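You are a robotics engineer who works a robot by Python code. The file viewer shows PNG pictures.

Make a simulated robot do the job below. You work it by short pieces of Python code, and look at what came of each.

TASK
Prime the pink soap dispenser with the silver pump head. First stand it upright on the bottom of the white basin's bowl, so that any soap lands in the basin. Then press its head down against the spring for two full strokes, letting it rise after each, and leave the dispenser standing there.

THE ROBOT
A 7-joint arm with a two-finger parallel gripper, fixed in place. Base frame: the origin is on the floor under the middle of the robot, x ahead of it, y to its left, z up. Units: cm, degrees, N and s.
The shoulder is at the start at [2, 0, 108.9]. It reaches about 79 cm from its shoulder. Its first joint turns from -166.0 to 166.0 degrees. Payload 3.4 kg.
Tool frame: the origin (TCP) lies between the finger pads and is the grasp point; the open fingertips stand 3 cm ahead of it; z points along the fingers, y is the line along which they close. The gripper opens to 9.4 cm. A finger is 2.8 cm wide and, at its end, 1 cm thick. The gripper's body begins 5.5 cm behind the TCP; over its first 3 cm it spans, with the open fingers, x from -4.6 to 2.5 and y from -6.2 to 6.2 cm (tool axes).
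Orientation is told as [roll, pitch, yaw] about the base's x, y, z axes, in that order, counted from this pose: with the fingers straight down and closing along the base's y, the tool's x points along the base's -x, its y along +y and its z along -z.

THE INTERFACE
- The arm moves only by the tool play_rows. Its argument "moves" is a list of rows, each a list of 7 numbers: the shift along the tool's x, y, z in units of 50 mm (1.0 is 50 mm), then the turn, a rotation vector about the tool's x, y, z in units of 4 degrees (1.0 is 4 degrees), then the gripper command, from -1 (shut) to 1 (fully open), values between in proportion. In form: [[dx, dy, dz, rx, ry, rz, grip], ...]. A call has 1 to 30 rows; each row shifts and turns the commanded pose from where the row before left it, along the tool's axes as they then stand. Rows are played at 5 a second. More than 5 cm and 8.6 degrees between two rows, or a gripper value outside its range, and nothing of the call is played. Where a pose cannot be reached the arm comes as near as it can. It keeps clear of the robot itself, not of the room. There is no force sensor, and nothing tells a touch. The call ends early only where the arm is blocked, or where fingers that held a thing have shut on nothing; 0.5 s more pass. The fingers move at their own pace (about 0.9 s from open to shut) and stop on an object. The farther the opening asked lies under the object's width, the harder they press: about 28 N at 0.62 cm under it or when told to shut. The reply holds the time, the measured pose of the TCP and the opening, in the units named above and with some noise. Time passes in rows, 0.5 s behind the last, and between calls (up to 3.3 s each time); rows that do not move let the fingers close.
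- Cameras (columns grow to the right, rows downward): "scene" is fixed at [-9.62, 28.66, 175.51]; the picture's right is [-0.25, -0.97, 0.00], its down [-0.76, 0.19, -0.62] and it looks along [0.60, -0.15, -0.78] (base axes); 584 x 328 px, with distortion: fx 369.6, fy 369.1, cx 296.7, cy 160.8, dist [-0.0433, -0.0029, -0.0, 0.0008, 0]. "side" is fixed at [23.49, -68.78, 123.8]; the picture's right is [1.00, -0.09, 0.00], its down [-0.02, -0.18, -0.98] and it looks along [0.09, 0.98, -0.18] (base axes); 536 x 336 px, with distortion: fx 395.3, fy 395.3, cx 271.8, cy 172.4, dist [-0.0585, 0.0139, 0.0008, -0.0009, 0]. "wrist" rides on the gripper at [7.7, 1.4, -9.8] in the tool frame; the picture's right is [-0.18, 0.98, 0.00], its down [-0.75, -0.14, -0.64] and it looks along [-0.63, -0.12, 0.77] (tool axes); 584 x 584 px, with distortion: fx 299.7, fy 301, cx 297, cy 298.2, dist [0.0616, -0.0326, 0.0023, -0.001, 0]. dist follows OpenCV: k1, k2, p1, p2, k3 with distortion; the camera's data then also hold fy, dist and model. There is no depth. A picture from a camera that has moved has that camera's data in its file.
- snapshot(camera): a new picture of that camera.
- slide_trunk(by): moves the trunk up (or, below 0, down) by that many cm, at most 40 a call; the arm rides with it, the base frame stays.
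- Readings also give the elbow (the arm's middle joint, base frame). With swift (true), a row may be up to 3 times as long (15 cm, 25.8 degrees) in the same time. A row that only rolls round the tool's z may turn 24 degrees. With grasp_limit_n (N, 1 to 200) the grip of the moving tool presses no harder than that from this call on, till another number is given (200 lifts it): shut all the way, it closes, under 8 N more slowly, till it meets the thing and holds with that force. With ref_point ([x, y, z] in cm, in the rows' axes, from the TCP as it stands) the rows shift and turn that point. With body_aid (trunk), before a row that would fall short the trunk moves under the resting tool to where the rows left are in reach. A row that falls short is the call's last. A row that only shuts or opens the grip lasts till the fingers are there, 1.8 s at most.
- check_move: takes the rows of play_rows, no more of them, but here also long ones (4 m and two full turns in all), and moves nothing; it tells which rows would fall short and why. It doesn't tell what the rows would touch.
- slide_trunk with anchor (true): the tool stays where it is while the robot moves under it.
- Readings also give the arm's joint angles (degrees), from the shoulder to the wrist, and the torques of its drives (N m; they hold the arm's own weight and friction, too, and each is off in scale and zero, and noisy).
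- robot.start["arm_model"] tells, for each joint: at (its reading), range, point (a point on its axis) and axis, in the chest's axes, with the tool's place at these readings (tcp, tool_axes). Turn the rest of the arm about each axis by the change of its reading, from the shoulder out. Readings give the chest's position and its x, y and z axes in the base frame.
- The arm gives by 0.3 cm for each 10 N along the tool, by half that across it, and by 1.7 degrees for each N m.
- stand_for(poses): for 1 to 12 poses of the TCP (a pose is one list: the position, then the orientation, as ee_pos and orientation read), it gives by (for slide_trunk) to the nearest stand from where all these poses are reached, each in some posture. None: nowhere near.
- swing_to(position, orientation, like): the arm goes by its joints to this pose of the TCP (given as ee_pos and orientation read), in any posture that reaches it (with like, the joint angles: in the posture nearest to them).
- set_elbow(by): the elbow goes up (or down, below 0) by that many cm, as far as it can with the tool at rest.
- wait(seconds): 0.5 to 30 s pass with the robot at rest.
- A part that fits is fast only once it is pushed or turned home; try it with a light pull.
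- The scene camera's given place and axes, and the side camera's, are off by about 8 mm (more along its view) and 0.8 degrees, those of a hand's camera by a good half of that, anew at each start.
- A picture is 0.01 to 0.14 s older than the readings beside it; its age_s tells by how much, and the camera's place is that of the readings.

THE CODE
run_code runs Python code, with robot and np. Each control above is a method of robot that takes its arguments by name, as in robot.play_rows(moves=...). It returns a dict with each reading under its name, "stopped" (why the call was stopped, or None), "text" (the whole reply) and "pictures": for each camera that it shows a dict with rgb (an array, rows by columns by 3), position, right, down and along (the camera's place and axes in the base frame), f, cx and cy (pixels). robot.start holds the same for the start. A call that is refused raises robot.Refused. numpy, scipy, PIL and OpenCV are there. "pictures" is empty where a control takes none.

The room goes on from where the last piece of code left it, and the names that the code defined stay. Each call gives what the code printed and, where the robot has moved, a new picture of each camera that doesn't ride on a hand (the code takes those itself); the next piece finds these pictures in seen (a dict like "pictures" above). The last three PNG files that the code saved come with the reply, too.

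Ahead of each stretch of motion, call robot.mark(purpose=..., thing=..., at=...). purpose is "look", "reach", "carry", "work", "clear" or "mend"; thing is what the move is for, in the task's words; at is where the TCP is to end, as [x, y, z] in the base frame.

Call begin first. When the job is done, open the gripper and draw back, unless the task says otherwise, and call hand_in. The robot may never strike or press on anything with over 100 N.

Request:
begin()

```text
The code runs in /workdir/runs/start0.
t: 0.0
ee_pos: [33.51, 9.08, 131.0]
orientation: [-0.1, 0.2, -0.1]
opening: 9.43
joint angles: [-19.7, 11.0, -4.5, 59.6, 2.6, 109.4, 12.8]
joint torques: [-0.83, -8.6, -0.46, -5.24, 0.0, 0.05, -0.01]
elbow: [11.27, 2.94, 139.81]
trunk travel left (down, up): [-20.8, 17.8]
chest position: [0.16, 0.14, 108.7]
chest axes: [[1.0, -0.0002, -0.0011], [0.0002, 1.0, -0.001], [0.0011, 0.001, 1.0]]
at 0 s; pictures: scene, side
```

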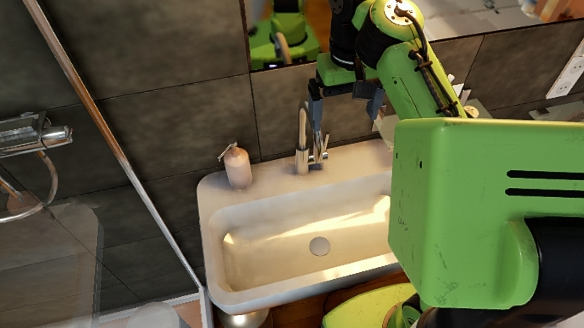

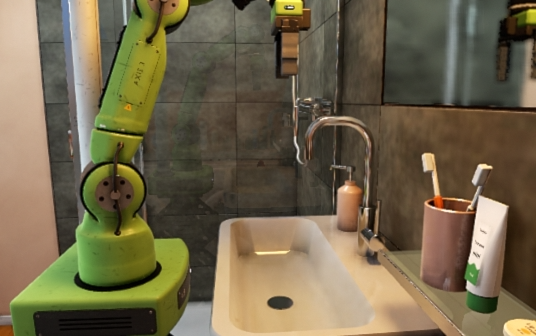

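```python
from PIL import Image
import cv2, json
print(robot.start.keys())
print(robot.start['arm_model'])
P={}
for c in ['scene','side','wrist']:
    r=robot.snapshot(camera=c)
    P[c]=r['pictures'][c]
    print(c,{k:v for k,v in P[c].items() if k!='rgb'})
def crop(p,box,s,name):
    im=Image.fromarray(np.asarray(p['rgb']).astype('uint8')).crop(box)
    im=im.resize((im.width*s,im.height*s),Image.BICUBIC); im.save(name)
crop(P['scene'],(180,90,420,320),4,'a.png')
crop(P['side'],(200,100,440,336),4,'b.png')
crop(P['wrist'],(0,0,584,584),2,'c.png')
```

```text
dict_keys(['stopped', 'text', 't', 'ee_pos', 'orientation', 'opening', 'joint angles', 'joint torques', 'elbow', 'trunk travel left (down, up)', 'chest position', 'chest axes', 'pictures', 'arm_model'])
{'at': [-19.68, 11.01, -4.5, 59.59, 2.6, 109.45, 12.83], 'range': [[-164.0, 164.0], [-84.0, 118.0], [-147.0, 147.0], [2.0, 147.0], [-84.0, 84.0], [-115.0, 115.0], [-172.0, 172.0]], 'point': [[1.9, -0.09, -15.35], [1.89, -0.11, 0.08], [3.61, 0.5, 9.56], [10.91, 2.81, 31.03], [26.61, 7.24, 40.47], [33.21, 8.73, 42.87], [33.22, 8.74, 35.87]], 'axis': [[0.001, 0.001, -1.0], [-0.3367, 0.9416, 0.0006], [0.1788, 0.0633, 0.9818], [-0.2631, 0.9647, -0.0143], [0.3257, 0.0748, -0.9425], [-0.2217, 0.9751, 0.0008], [0.0011, 0.0011, -1.0]], 'slides': [False, False, False, False, False, False, False], 'tcp': [33.23, 8.76, 22.37], 'tool_axes': [[-1.0, 0.0004, -0.0011], [0.0004, 1.0, 0.0011], [0.0011, 0.0011, -1.0]]}
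scene {'position': array([ -9.62,  28.66, 175.51]), 'right': array([-0.2464, -0.9692,  0.    ]), 'down': array([-0.7586,  0.1929, -0.6223]), 'along': array([ 0.6031, -0.1533, -0.7828]), 'f': 369.6, 'cx': 296.7, 'cy': 160.8, 'fy': 369.1, 'dist': array([-0.0433, -0.0029, -0.    ,  0.0008,  0.    ]), 'model': 'radial', 'age_s': 0.107}
side {'position': array([ 23.49, -68.78, 123.8 ]), 'right': array([ 0.9958, -0.092 ,  0.    ]), 'down': array([-0.0169, -0.1831, -0.9829]), 'along': array([ 0.0904,  0.9788, -0.1839]), 'f': 395.3, 'cx': 271.8, 'cy': 172.4, 'fy': 395.3, 'dist': array([-0.0585,  0.0139,  0.0008, -0.0009,  0.    ]), 'model': 'radial', 'age_s': 0.109}
wrist {'position': array([ 25.94,  10.49, 140.67]), 'right': array([ 0.1842,  0.9829, -0.0014]), 'down': array([ 0.7537, -0.1404,  0.6421]), 'along': array([ 0.6309, -0.1192, -0.7666]), 'f': 299.7, 'cx': 297.0, 'cy': 298.2, 'fy': 301.0, 'dist': array([ 0.0616, -0.0326,  0.0023, -0.001 ,  0.    ]), 'model': 'radial', 'age_s': 0.13}
at 0 s; pictures: a.png, b.png, c.png
```

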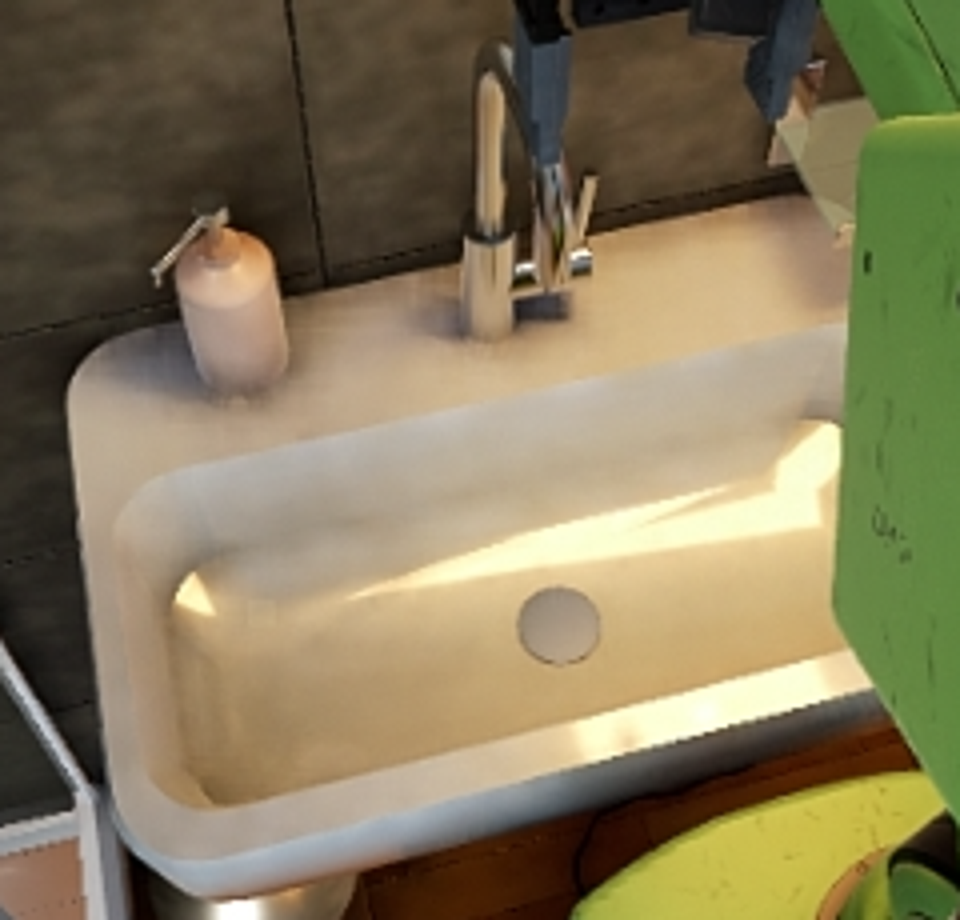

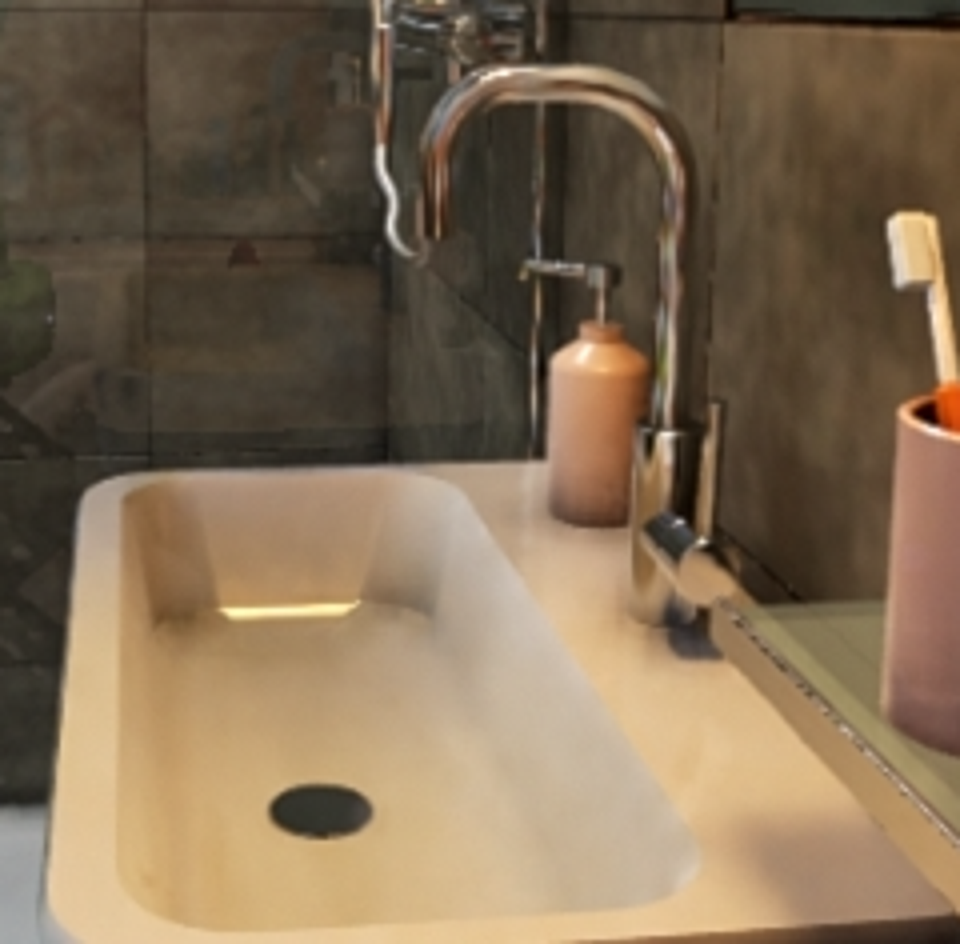

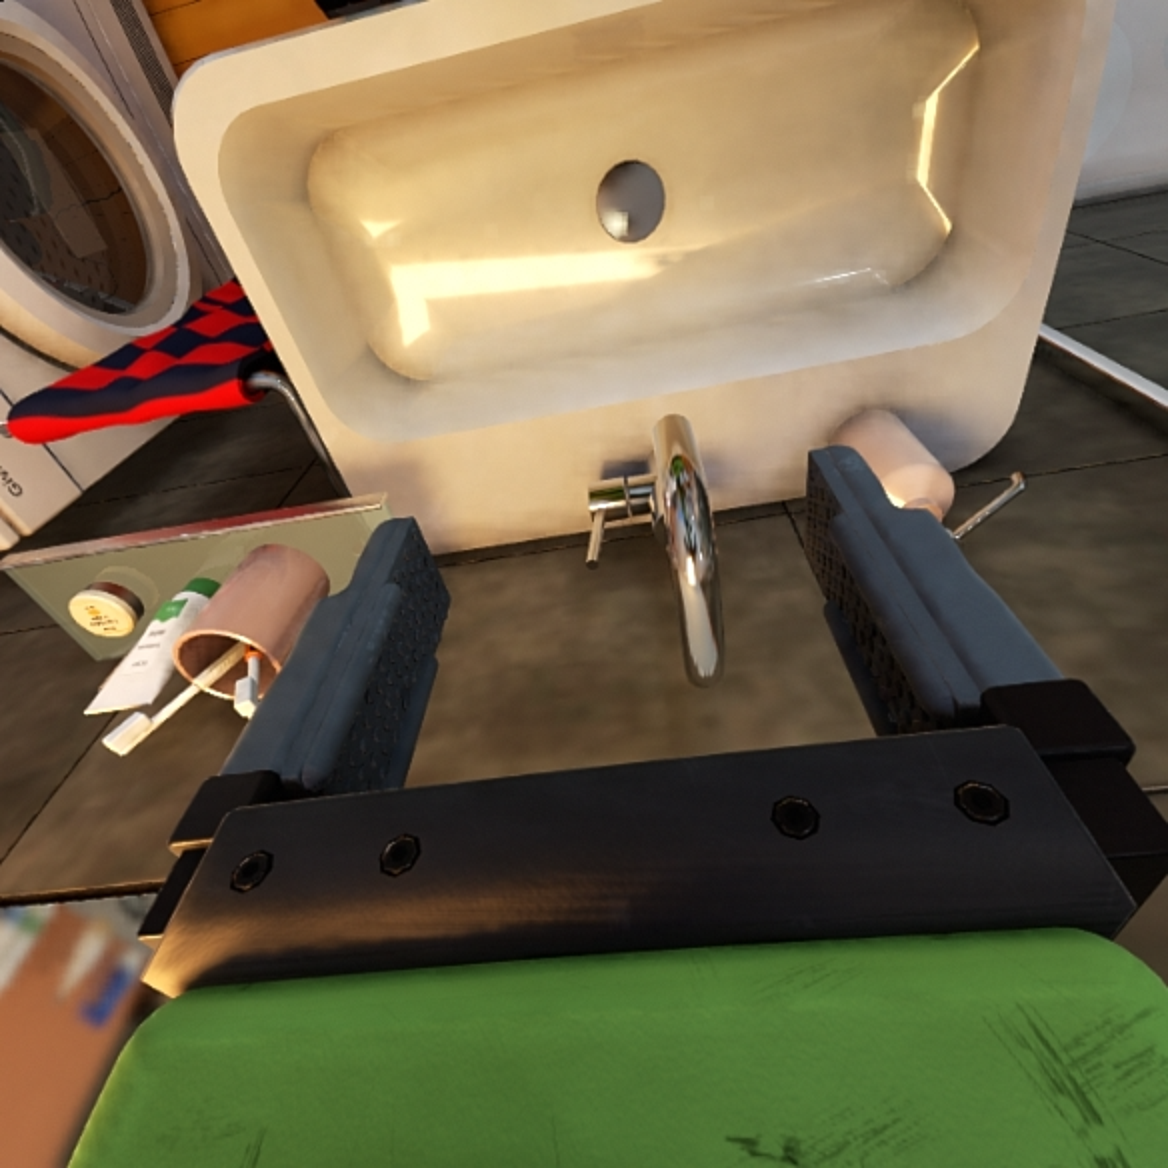

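```python
from scipy.spatial.transform import Rotation as Rot
from scipy.optimize import least_squares
def K(p): return np.array([[p['f'],0,p['cx']],[0,p.get('fy',p['f']),p['cy']],[0,0,1.]])
def Rc(p): return np.array([p['right'],p['down'],p['along']],float)
def ray(p,uv):
    n=cv2.undistortPoints(np.array([[uv]],float),K(p),np.array(p['dist'],float))[0,0]
    d=Rc(p).T@np.array([n[0],n[1],1]); return np.array(p['position'],float),d/np.linalg.norm(d)
def proj(p,X):
    X=np.atleast_2d(np.array(X,float)); Xc=(X-p['position'])@Rc(p).T
    return cv2.projectPoints(Xc,np.zeros(3),np.zeros(3),K(p),np.array(p['dist'],float))[0][:,0]
def tri(obs):
    A=np.zeros((3,3));b=np.zeros(3)
    for p,uv in obs:
        o,d=ray(p,uv);M=np.eye(3)-np.outer(d,d);A+=M;b+=M@o
    X=np.linalg.solve(A,b)
    return X.round(2),[ (proj(p,X)[0]-uv).round(1) for p,uv in obs]
def onz(p,uv,z):
    o,d=ray(p,uv); return (o+d*(z-o[2])/d[2]).round(2)
sc=lambda u,v:(180+(u+.5)/4-.5,90+(v+.5)/4-.5)
sd=lambda u,v:(200+(u+.5)/4-.5,100+(v+.5)/4-.5)
wr=lambda u,v:((u+.5)/2-.5,(v+.5)/2-.5)
S,D,W=P['scene'],P['side'],P['wrist']
print('drain',tri([(S,sc(559,625)),(D,sd(321,810)),(W,wr(631,201))]))
print('drain',tri([(S,sc(559,625)),(D,sd(321,810))]))
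print('nozzle',tri([(S,sc(156,272)),(D,sd(527,265)),(W,wr(1019,482))]))
print('head',tri([(S,sc(212,216)),(D,sd(603,266))]))
print('neck',tri([(S,sc(221,243)),(D,sd(602,326))]))
print('lever tip',tri([(S,sc(591,177)),(D,sd(717,402)),(W,wr(592,564))]))
crop(S,(205,130,275,200),12,'a.png')
crop(D,(315,155,385,240),12,'b.png')
crop(W,(395,185,535,295),8,'c.png')
```

```text
drain (array([33.28, 11.64, 79.34]), [array([-1.6,  0.2]), array([ 2.4, -0.7]), array([-3.2, -4. ])])
drain (array([32.89, 11.22, 79.53]), [array([0.3, 0.8]), array([ 0.9, -0.5])])
nozzle (array([ 49.24,  33.14, 106.36]), [array([-0.1,  0. ]), array([ 1.4, -0.8]), array([ 0.2, -3.5])])
head (array([ 52.81,  29.2 , 106.61]), [array([-0.1, -0.5]), array([-0.4,  0.3])])
neck (array([ 53.15,  29.03, 102.95]), [array([0.1, 1.1]), array([ 0.8, -0.7])])
lever tip (array([ 52.1 ,   5.02, 104.23]), [array([-1.2,  0.1]), array([ 1.8, -1.4]), array([-2.1, -3. ])])
at 0 s; pictures: a.png, b.png, c.png
```

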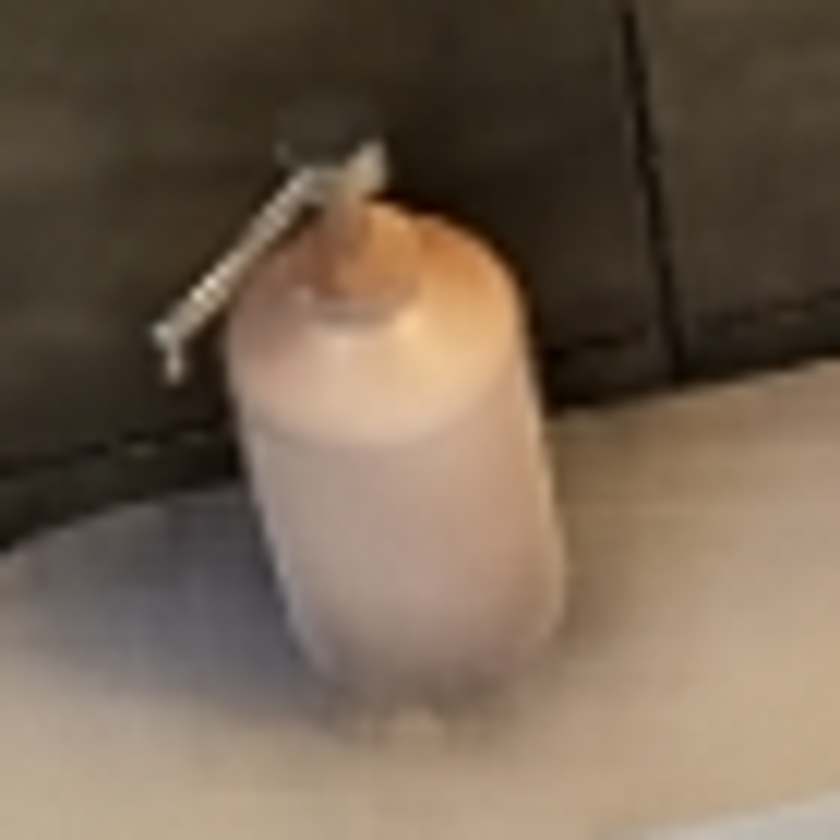

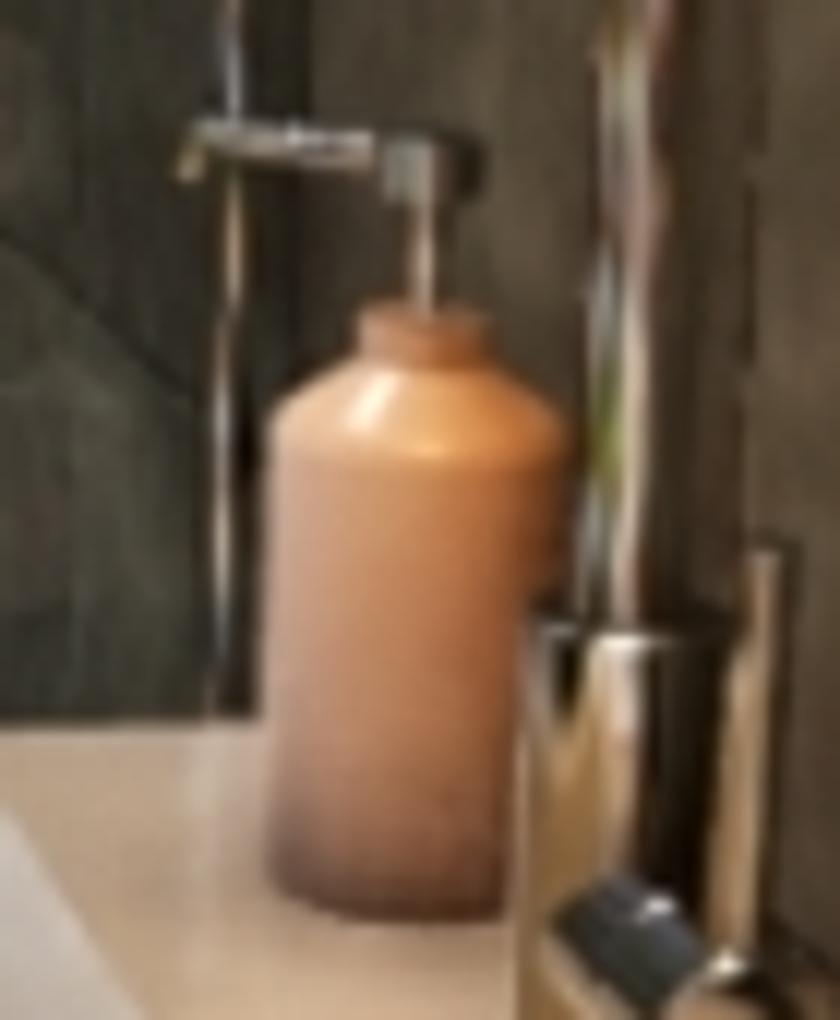

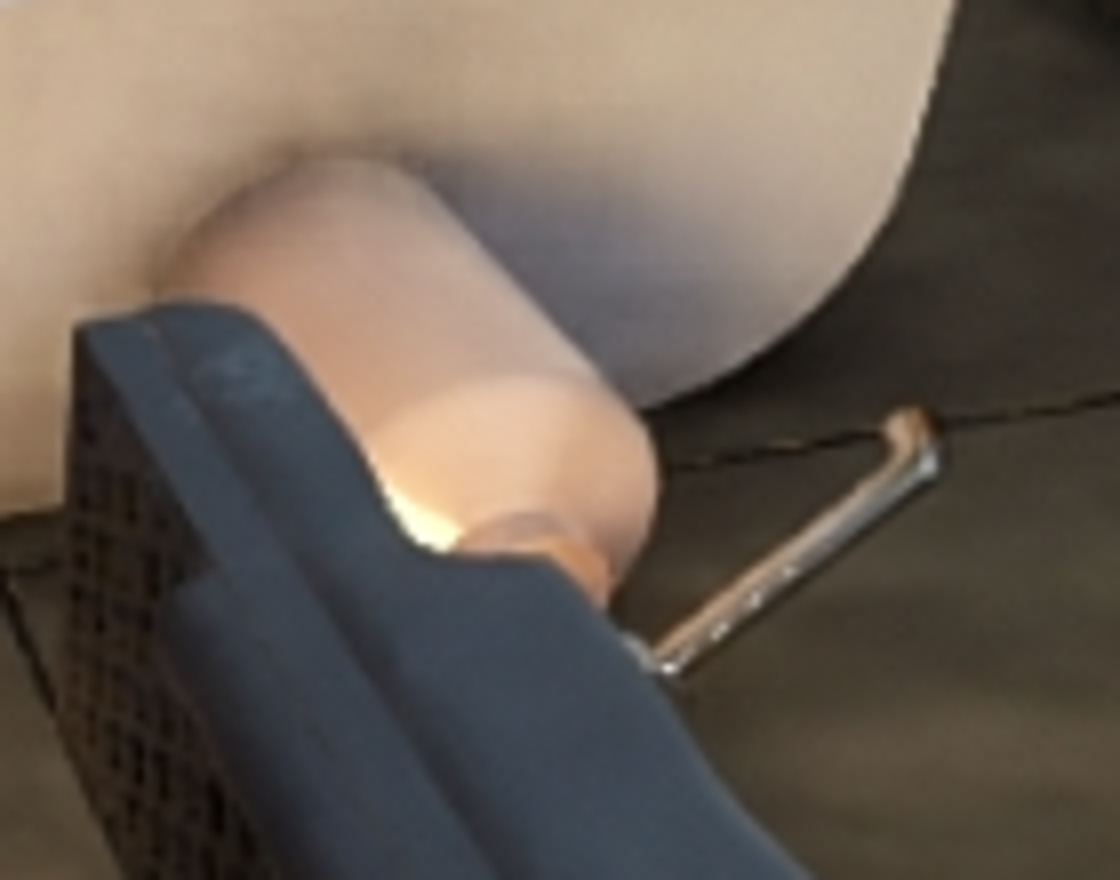

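```python
sd2=lambda u,v:(315+(u+.5)/12-.5,155+(v+.5)/12-.5)
sc2=lambda u,v:(205+(u+.5)/12-.5,130+(v+.5)/12-.5)
print('head top',tri([(S,sc2(326,125)),(D,sd2(433,138))]))
def ony(p,uv,y):
    o,d=ray(p,uv); return (o+d*(y-o[1])/d[1]).round(2)
for n,uv in dict(top=(433,138),headbot=(433,198),necktop=(427,312),neckbot=(427,355),shL=(270,435),shR=(572,435),baseL=(265,875)).items(): print(n,ony(D,sd2(*uv),29.1))
print('base front',ony(D,sd2(420,920),26.1))
zr=90.4
for n,uv in dict(wall1=(290,295),wall2=(450,266),wall3=(700,212),inback1=(200,465),inback2=(500,398),inback3=(800,328),infront1=(260,806),infront2=(560,722),infront3=(840,650),inleft1=(115,560),inleft2=(140,740),tapbase=(490,320)).items(): print(n,onz(S,sc(*uv),zr))
for n,uv in dict(wall1=(800,497),wall2=(450,553),inback1=(900,349),inback2=(440,434),infront1=(280,100),infront2=(600,15),inleft=(1050,190),inright=(260,280)).items(): print('w',n,onz(W,wr(*uv),zr))
for n,uv in dict(inback1=(490,540),inback2=(660,780),infront1=(122,520),infront2=(118,850),inleft=(300,473)).items(): print('d',n,onz(D,sd(*uv),zr))
print('spout tip',tri([(D,sd(434,238)),(W,wr(673,430))]), tri([(D,sd(434,238)),(S,sc(552,283))]))
print('tap body top',tri([(D,sd(668,430)),(S,sc(490,228))]))
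crop(D,(230,0,350,120),8,'a.png')
crop(S,(280,0,440,150),6,'b.png')
crop(D,(0,0,536,336),2,'c.png')
```

```text
head top (array([ 53.23,  29.29, 106.9 ]), [array([0.1, 1.3]), array([ 0.9, -0.8])])
top [ 52.94  29.1  106.73]
headbot [ 52.98  29.1  105.42]
necktop [ 52.95  29.1  102.91]
neckbot [ 52.98  29.1  101.96]
shL [ 49.55  29.1  100.26]
shR [ 56.31  29.1  100.11]
baseL [49.77 29.1  90.29]
base front [52.41 26.1  90.19]
wall1 [58.23 24.88 90.4 ]
wall2 [58.01 12.87 90.4 ]
wall3 [58.48 -6.96 90.4 ]
inback1 [45.38 33.28 90.4 ]
inback2 [45.67 12.34 90.4 ]
inback3 [ 46.2  -10.17  90.4 ]
infront1 [21.61 33.14 90.4 ]
infront2 [22.23 14.92 90.4 ]
infront3 [22.35 -3.13 90.4 ]
inleft1 [39.61 39.59 90.4 ]
inleft2 [27.24 39.42 90.4 ]
tapbase [52.41 11.28 90.4 ]
w wall1 [58.71 24.24 90.4 ]
w wall2 [ 58.82 -10.84  90.4 ]
w inback1 [46.35 31.55 90.4 ]
w inback2 [46.34 -7.33 90.4 ]
w infront1 [23.17 -9.39 90.4 ]
w infront2 [23.02 11.34 90.4 ]
w inleft [37.27 40.15 90.4 ]
w inright [ 32.44 -16.2   90.4 ]
d inback1 [44.66 23.67 90.4 ]
d inback2 [45.37 -7.48 90.4 ]
d infront1 [21.73 29.67 90.4 ]
d infront2 [ 22.   -10.98  90.4 ]
d inleft [34.24 38.84 90.4 ]
spout tip (array([ 39.11,  12.01, 111.54]), [array([ 2.4, -1.1]), array([-0.1, -5.8])]) (array([ 38.6 ,  11.61, 111.44]), [array([ 0.4, -0.3]), array([0.1, 0.5])])
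tap body top (array([ 51.8 ,  11.53, 100.89]), [array([ 1.1, -0.9]), array([0.1, 1.1])])
at 0 s; pictures: a.png, b.png, c.png
```

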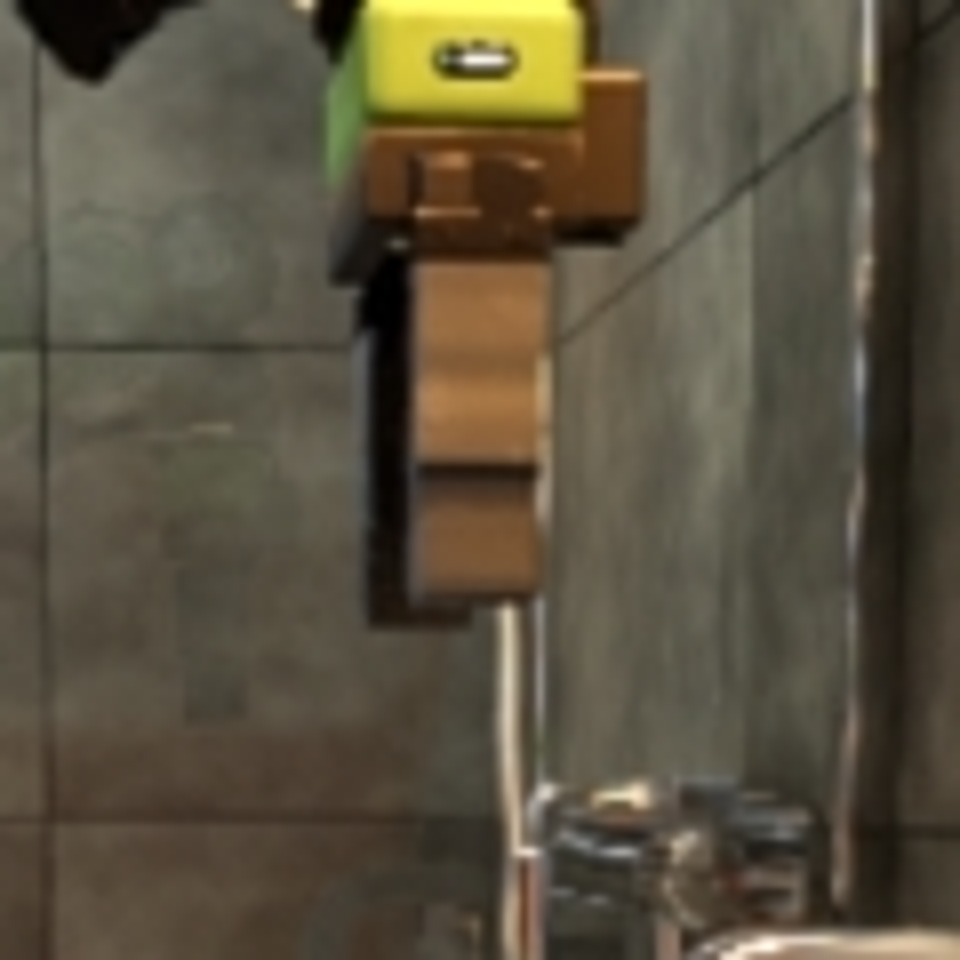

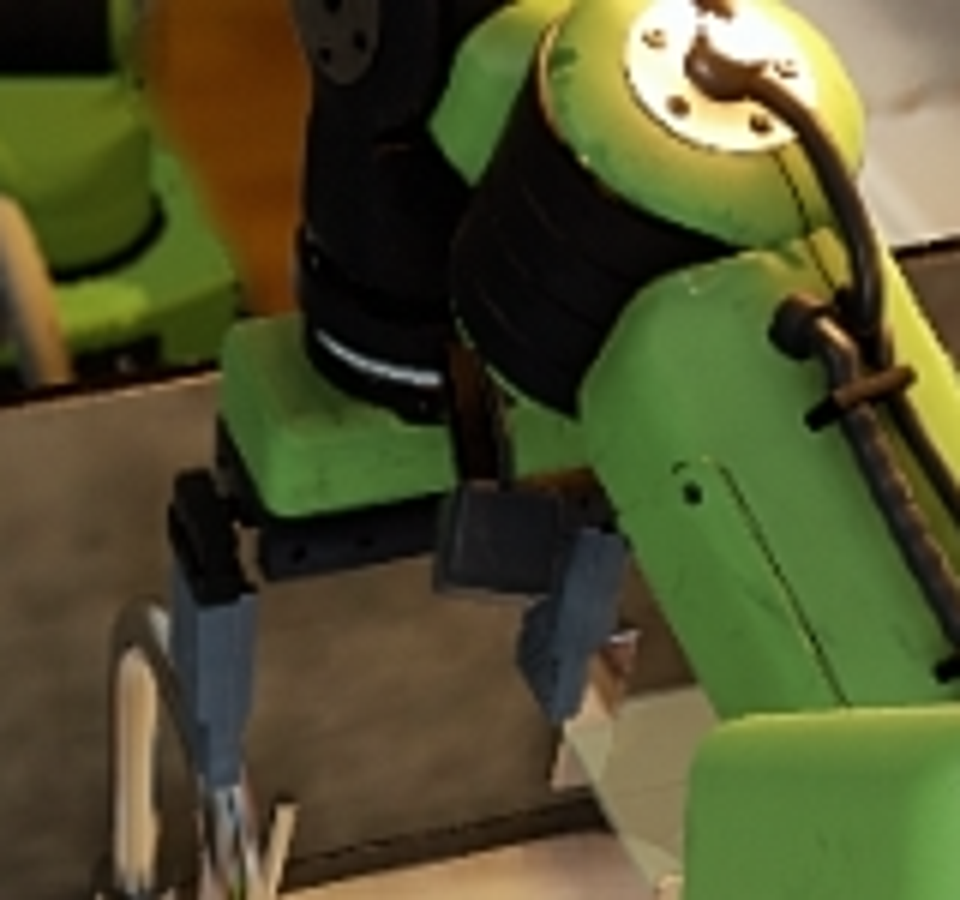

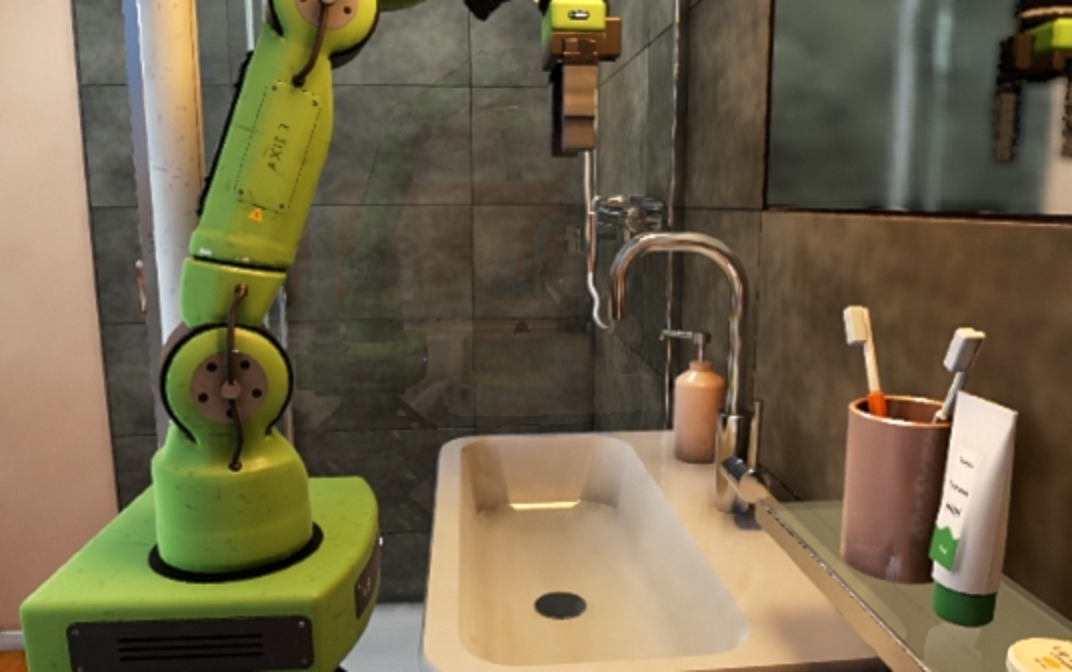

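```python
from scipy.interpolate import CubicSpline, PchipInterpolator
R0=np.diag([-1.,1,-1])
def Rof(o): return Rot.from_euler('xyz',o,degrees=True).as_matrix()@R0
def Oof(R): return Rot.from_matrix(R@R0).as_euler('xyz',degrees=True)
def now(n=4):
    rs=[robot.snapshot(camera='side') for _ in range(n)]
    return np.mean([r['ee_pos'] for r in rs],0),np.mean([r['orientation'] for r in rs],0),rs[-1]
def torows(poses,grips):
    rows=[]
    for i in range(1,len(poses)):
        a,b=poses[i-1],poses[i];Ra,Rb=Rof(a[3:]),Rof(b[3:])
        d=Ra.T@(np.array(b[:3])-a[:3])/5; w=Rot.from_matrix(Ra.T@Rb).as_rotvec(degrees=True)/4
        rows.append([*map(float,d),*map(float,w),float(grips if np.isscalar(grips) else grips[i-1])])
    return rows
def path(wps,n):
    wps=np.array(wps,float)
    s=np.r_[0,np.cumsum(np.linalg.norm(np.diff(wps*[1,1,1,.25,.25,.25],axis=0),axis=1))];s/=s[-1]
    f=PchipInterpolator(s,wps,axis=0)
    t=np.linspace(0,1,n+1);u=0.25*t+0.75*(1-np.cos(np.pi*t))/2
    return f(u)
tap=np.array([ony(D,sd(*uv),11.6) for uv in [(665,600),(668,430),(678,200),(665,135),(620,90),(560,82),(490,88),(445,130),(434,180),(434,238)]]);print(tap)
tapd=np.concatenate([np.linspace(tap[i],tap[i+1],8) for i in range(len(tap)-1)])
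def box(x,y,z,n=5): return np.array(np.meshgrid(np.linspace(*x,n),np.linspace(*y,n),np.linspace(*z,n))).reshape(3,-1).T
G=np.concatenate([box((-1.4,1.4),(4.7,6.5),(-5.5,3)),box((-1.4,1.4),(-6.5,-4.7),(-5.5,3)),box((-4.6,2.5),(-6.2,6.2),(-11,-5.5)),box((6,11),(-.5,3.3),(-13,-9)),box((-4,4),(-4.5,4.5),(-25,-11))])
def clr(p):
    X=G@Rof(p[3:]).T+p[:3]
    return round(float(np.min(np.linalg.norm(X[:,None]-tapd[None],axis=2)))-1.2,1), round(58.2-X[:,0].max(),1)
p,o,r=now();print(p,o)
pre=[45.0,27.0,110.0,0,-36,22]
ps=path([[*p,*o],[36.5,22,128.5,0,-14,8],[41,26.3,118,0,-30,17],pre],16)
for q in ps: print(q.round(1),clr(q))
rows=torows(ps,1)
print(robot.check_move(moves=rows)['text'])
print(robot.stand_for(poses=[pre,[52.4,28.8,101,0,-36,33],[34,23.5,90,0,-36,35],[34.5,24,97,0,0,35],[34.5,24,104,0,0,35]]))
```

```text
[[ 51.9   11.6   90.9 ]
 [ 51.59  11.6  100.68]
 [ 51.57  11.6  113.24]
 [ 50.71  11.6  116.68]
 [ 48.2   11.6  119.03]
 [ 44.99  11.6  119.45]
 [ 41.31  11.6  119.15]
 [ 39.    11.6  117.  ]
 [ 38.47  11.6  114.42]
 [ 38.52  11.6  111.38]]
Traceback (most recent call last):
  File "code4", line 29, in <module>
    p,o,r=now();print(p,o)
          ~~~^^
  File "code4", line 8, in now
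    return np.mean([r['ee_pos'] for r in rs],0),np.mean([r['orientation'] for r in rs],0),rs[-1]
                    ~^^^^^^^^^^
KeyError: 'ee_pos'
at 0 s; pictures: none, as the robot has not moved
```

```python
last=robot.start
p,o=np.array(last['ee_pos']),np.array(last['orientation'])
pre=[45.0,27.0,110.0,0,-36,22]
ps=path([[*p,*o],[36.5,22,128.5,0,-14,8],[41,26.3,118,0,-30,17],pre],16)
for q in ps: print(q.round(1),clr(q))
rows=torows(ps,1)
print(robot.check_move(moves=rows))
print(robot.stand_for(poses=[pre,[52.4,28.8,101,0,-36,33],[34,23.5,90,0,-36,35],[34.5,24,97,0,0,35],[34.5,24,104,0,0,35]]))
```

```text
[ 3.35e+01  9.10e+00  1.31e+02 -1.00e-01  2.00e-01 -1.00e-01] (9.9, np.float64(20.0))
[ 3.36e+01  1.01e+01  1.31e+02 -1.00e-01 -5.00e-01  3.00e-01] (10.1, np.float64(20.0))
[ 3.380e+01  1.170e+01  1.309e+02 -1.000e-01 -1.800e+00  1.000e+00] (10.4, np.float64(19.8))
[ 3.420e+01  1.370e+01  1.307e+02 -1.000e-01 -3.500e+00  2.000e+00] (9.3, np.float64(19.6))
[ 34.6  16.1 130.4  -0.   -5.7   3.3] (8.5, np.float64(19.2))
[ 35.2  18.5 129.9  -0.   -8.4   4.8] (7.6, np.float64(18.7))
[ 35.9  20.7 129.1  -0.  -11.5   6.6] (7.1, np.float64(18.2))
[ 36.7  22.4 128.2   0.  -15.    8.5] (6.9, np.float64(17.6))
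[ 37.7  23.8 126.2   0.  -19.1  10.8] (6.2, np.float64(16.8))
[ 38.8  25.  123.4   0.  -23.5  13.1] (6.0, np.float64(15.5))
[ 40.   25.8 120.4   0.  -27.4  15.3] (6.6, np.float64(14.0))
[ 41.1  26.3 117.8   0.  -30.2  17.2] (6.6, np.float64(12.6))
[ 42.2  26.6 115.5   0.  -32.3  18.7] (6.4, np.float64(11.3))
[ 43.2  26.8 113.6   0.  -33.9  20. ] (6.1, np.float64(10.2))
[ 44.   26.9 111.9   0.  -35.   20.9] (5.7, np.float64(9.2))
[ 44.6  27.  110.7   0.  -35.6  21.6] (5.4, np.float64(8.5))
[ 45.  27. 110.   0. -36.  22.] (5.3, np.float64(8.1))
{'stopped': None, 'text': 'every row is in reach', 'every row is in reach': '', 'pictures': {}}
{'stopped': None, 'text': 'by: 0.0', 'by': 0.0, 'pictures': {}}
at 0 s; pictures: scene, side
```

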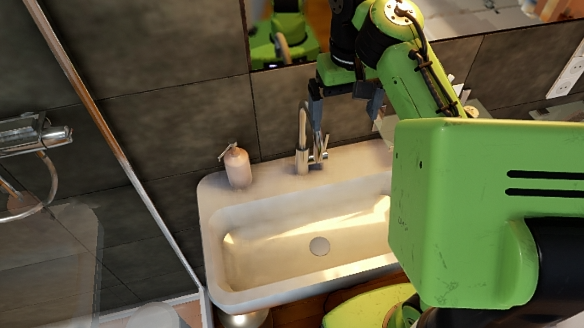

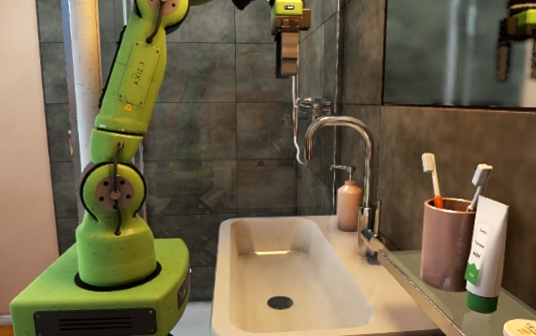

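```python
np.set_printoptions(suppress=True,precision=2)
pre=[44.0,26.3,108.0,0,-36,24]
ps=path([[*p,*o],[36.3,22,128.3,0,-14,8],[40.3,25.8,117,0,-30,18],pre],16)
print(min(clr(q)[0] for q in ps))
robot.mark(purpose='reach',thing='pink soap dispenser',at=pre[:3])
last=robot.play_rows(moves=torows(ps,1));print(last['text'])
cur=np.array(pre,float)
W1=robot.snapshot(camera='wrist')['pictures']['wrist']
D1=robot.snapshot(camera='side')['pictures']['side']
S1=robot.snapshot(camera='scene')['pictures']['scene']
L1=last
crop(W1,(0,0,584,584),2,'c.png');crop(D1,(220,80,400,250),6,'b.png')
```

```text
4.4
t: 4.2
ee_pos: [44.04, 26.07, 108.29]
orientation: [0.0, -36.2, 24.2]
opening: 9.43
joint angles: [-64.6, 26.0, -44.5, 105.9, -15.6, 16.5, 14.6]
joint torques: [-0.47, -11.08, -2.9, -5.62, 0.32, -0.63, -0.07]
elbow: [11.59, 13.58, 136.66]
joints allow a turn about the tool's z of: [160.0, -200.0]
trunk travel left (down, up): [-20.8, 17.8]
chest position: [0.17, 0.19, 108.7]
chest axes: [[1.0, 0.0, -0.0011], [0.0, 1.0, -0.0015], [0.0011, 0.0015, 1.0]]
at 4 s; pictures: scene, side, c.png, b.png
```

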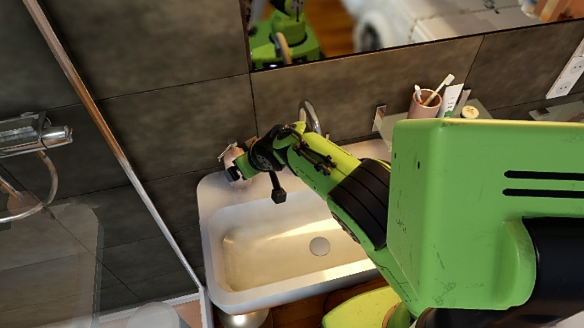

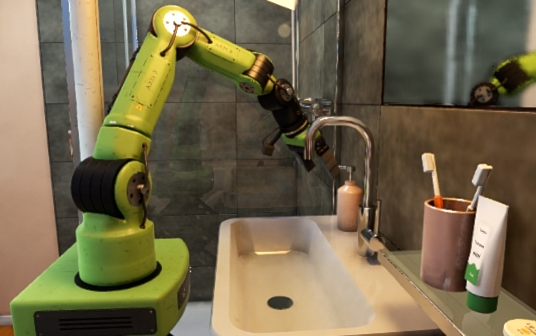

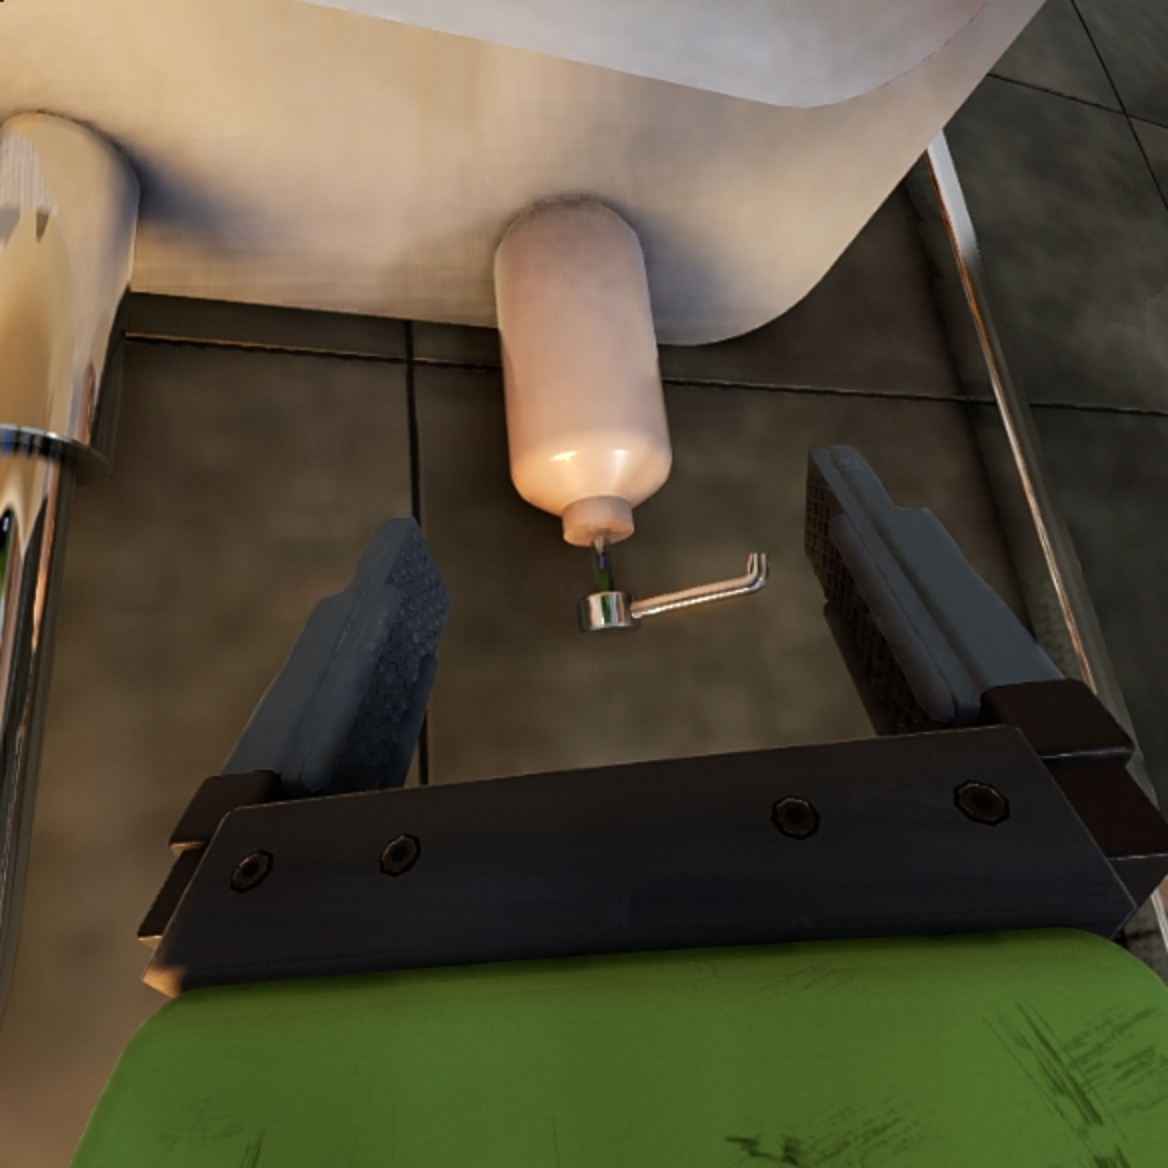

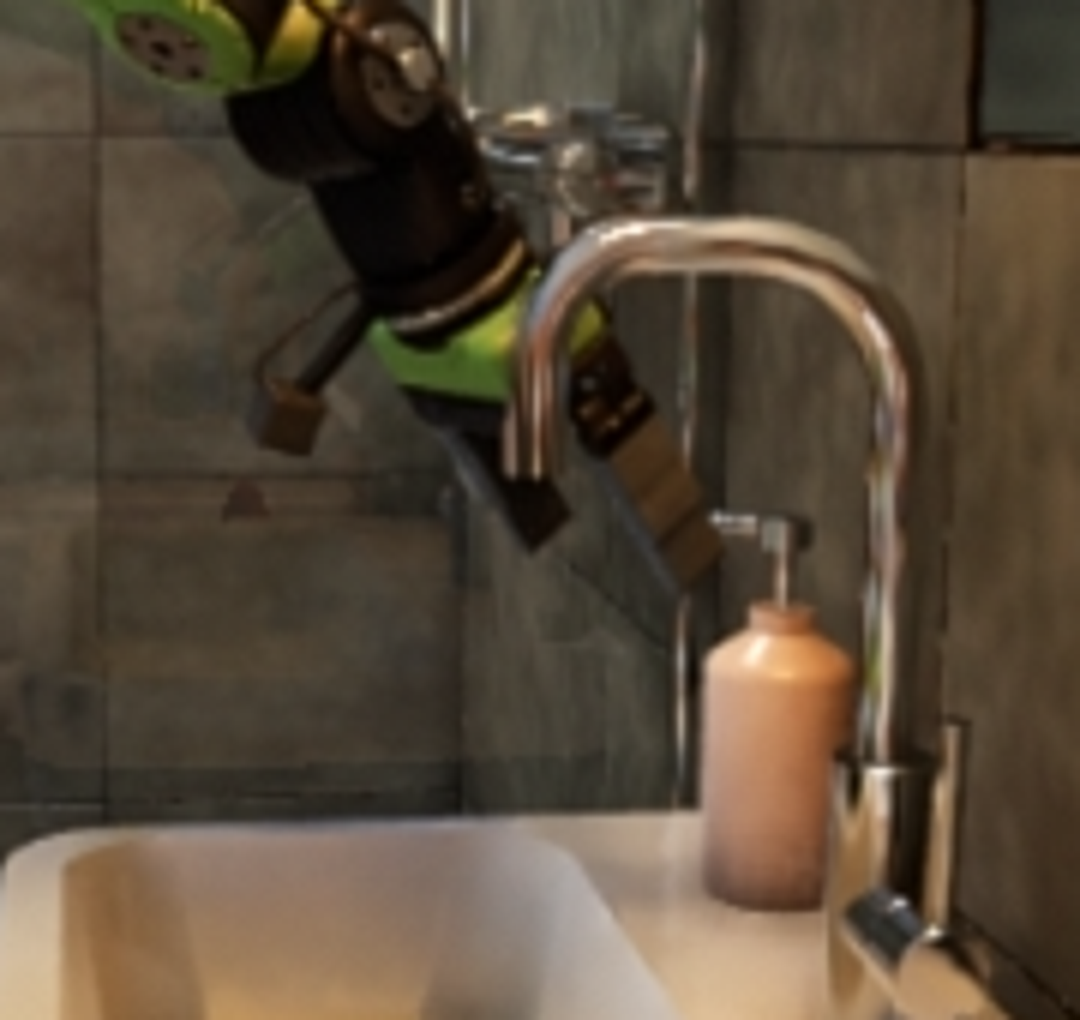

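```python
def T2B(L,X): return np.atleast_2d(X)@Rof(L['orientation']).T+np.array(L['ee_pos'])
tips=np.array([[1.4,-4.715,3],[-1.4,-4.715,3],[1.4,4.715,3],[-1.4,4.715,3]])
print((proj(W1,T2B(L1,tips))+.5)*2-.5)
print((proj(W,T2B(robot.start,tips))+.5)*2-.5)
tipo=tips+[[0,-1,0],[0,-1,0],[0,0,0],[0,0,0]]
print((proj(D1,T2B(L1,tipo))-[220,80]+.5)*6-.5)
print((proj(D,T2B(robot.start,tipo))-[230,0]+.5)*8-.5)
print('head',tri([(W1,wr(607,622)),(D,sd2(433,138)),(S,sc2(326,125))]))
print('neck',tri([(W1,wr(600,533)),(D,sd2(427,312))]))
crop(W1,(230,85,400,330),5,'c.png');crop(W1,(170,200,450,340),4,'a.png');crop(D1,(290,140,370,200),12,'b.png')
```

```text
[[388.37 492.9 ]
 [430.43 582.45]
 [787.47 423.91]
 [785.19 528.29]]
[[388.69 485.56]
 [431.19 577.24]
 [795.76 415.47]
 [791.96 522.42]]
[[695.55 596.91]
 [741.51 550.68]
 [543.97 554.83]
 [587.26 512.88]]
[[423.65 602.42]
 [547.22 603.75]
 [376.13 627.07]
 [484.34 628.1 ]]
head (array([ 53.22,  29.3 , 106.96]), [array([-0.4, -1. ]), array([ 0.9, -1. ]), array([0. , 1.2])])
neck (array([ 53.15,  29.45, 103.17]), [array([-0.5, -4.4]), array([ 0.4, -1.2])])
at 4 s; pictures: c.png, a.png, b.png
```

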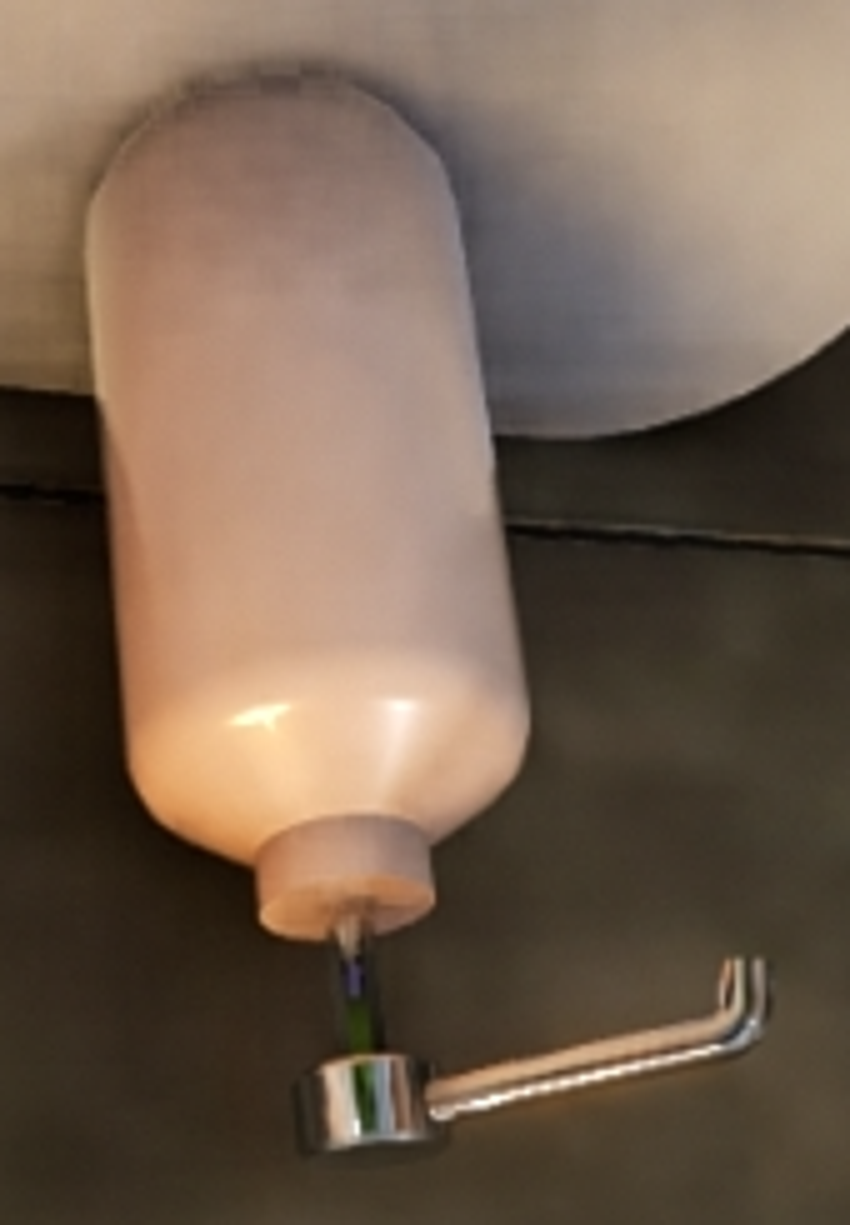

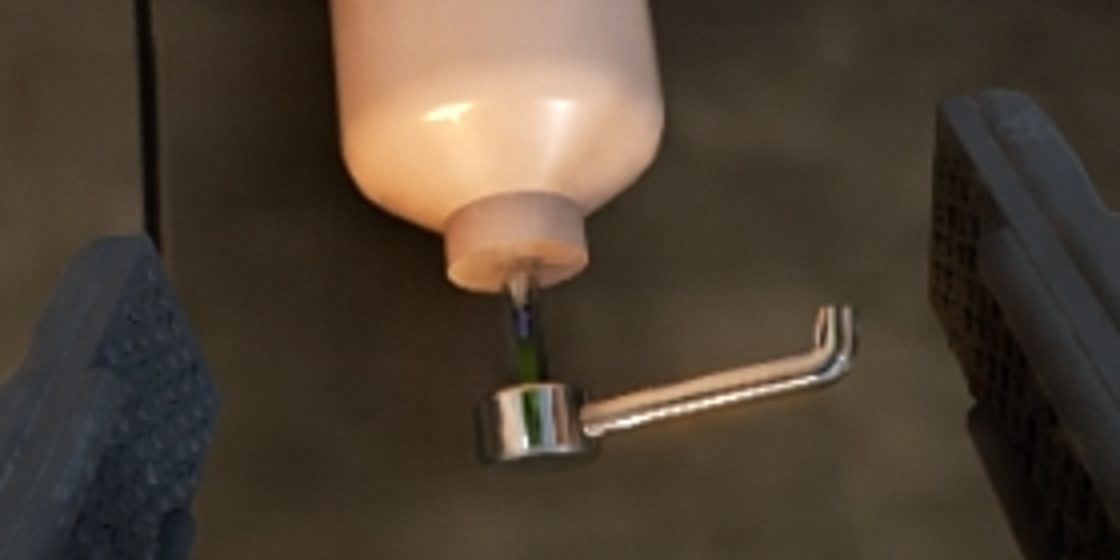

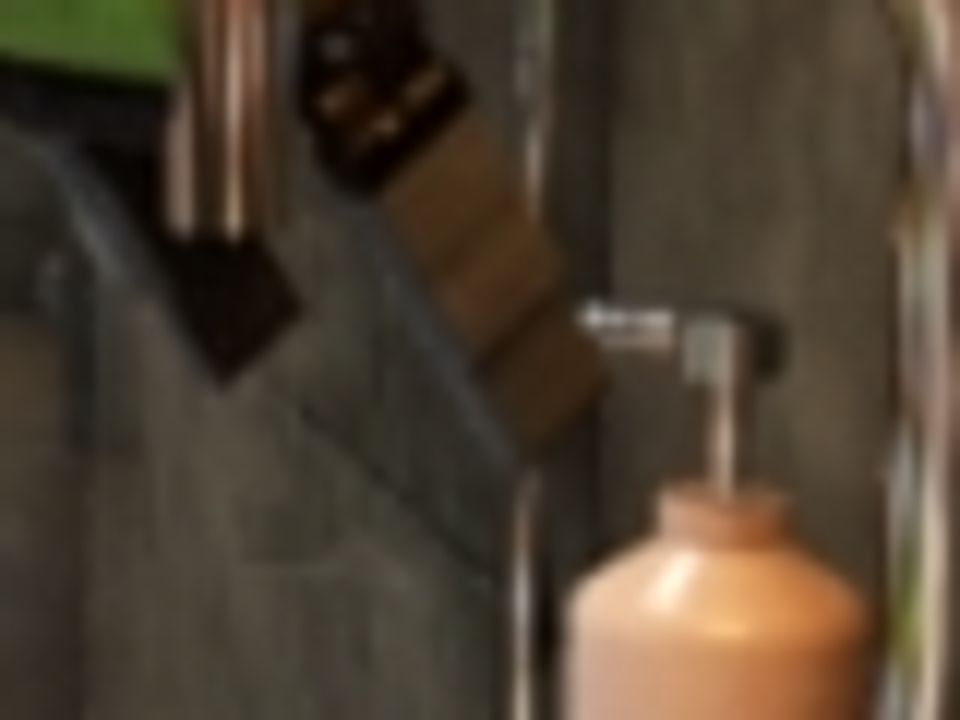

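```python
ws=[robot.snapshot(camera='wrist')['pictures']['wrist'] for _ in range(4)]
for w in ws+[W1]: print(w['position'],np.array(w['along'])*100,np.array(w['right'])*100)
for w,L in ((W,robot.start),(W1,L1)):
    R=Rof(L['orientation']);print(R.T@(w['position']-np.array(L['ee_pos'])),(Rc(w)@R*100).ravel())
```

```text
[ 32.4   22.55 111.58] [ 92.64  28.5  -24.6 ] [-26.58  95.79  10.88]
[ 32.4   22.55 111.58] [ 92.64  28.5  -24.6 ] [-26.58  95.79  10.88]
[ 32.4   22.55 111.58] [ 92.64  28.5  -24.6 ] [-26.58  95.79  10.88]
[ 32.4   22.55 111.58] [ 92.64  28.5  -24.6 ] [-26.58  95.79  10.88]
[ 32.4   22.55 111.58] [ 92.64  28.5  -24.6 ] [-26.58  95.79  10.88]
[ 7.61  1.38 -9.65] [-18.25  98.32  -0.1  -75.17 -14.02 -64.45 -63.38 -11.68  76.46]
[ 7.79  1.56 -9.78] [-18.55  98.27   0.09 -75.35 -14.16 -64.22 -63.09 -11.98  76.66]
at 4 s; pictures: none, as the robot has not moved
```

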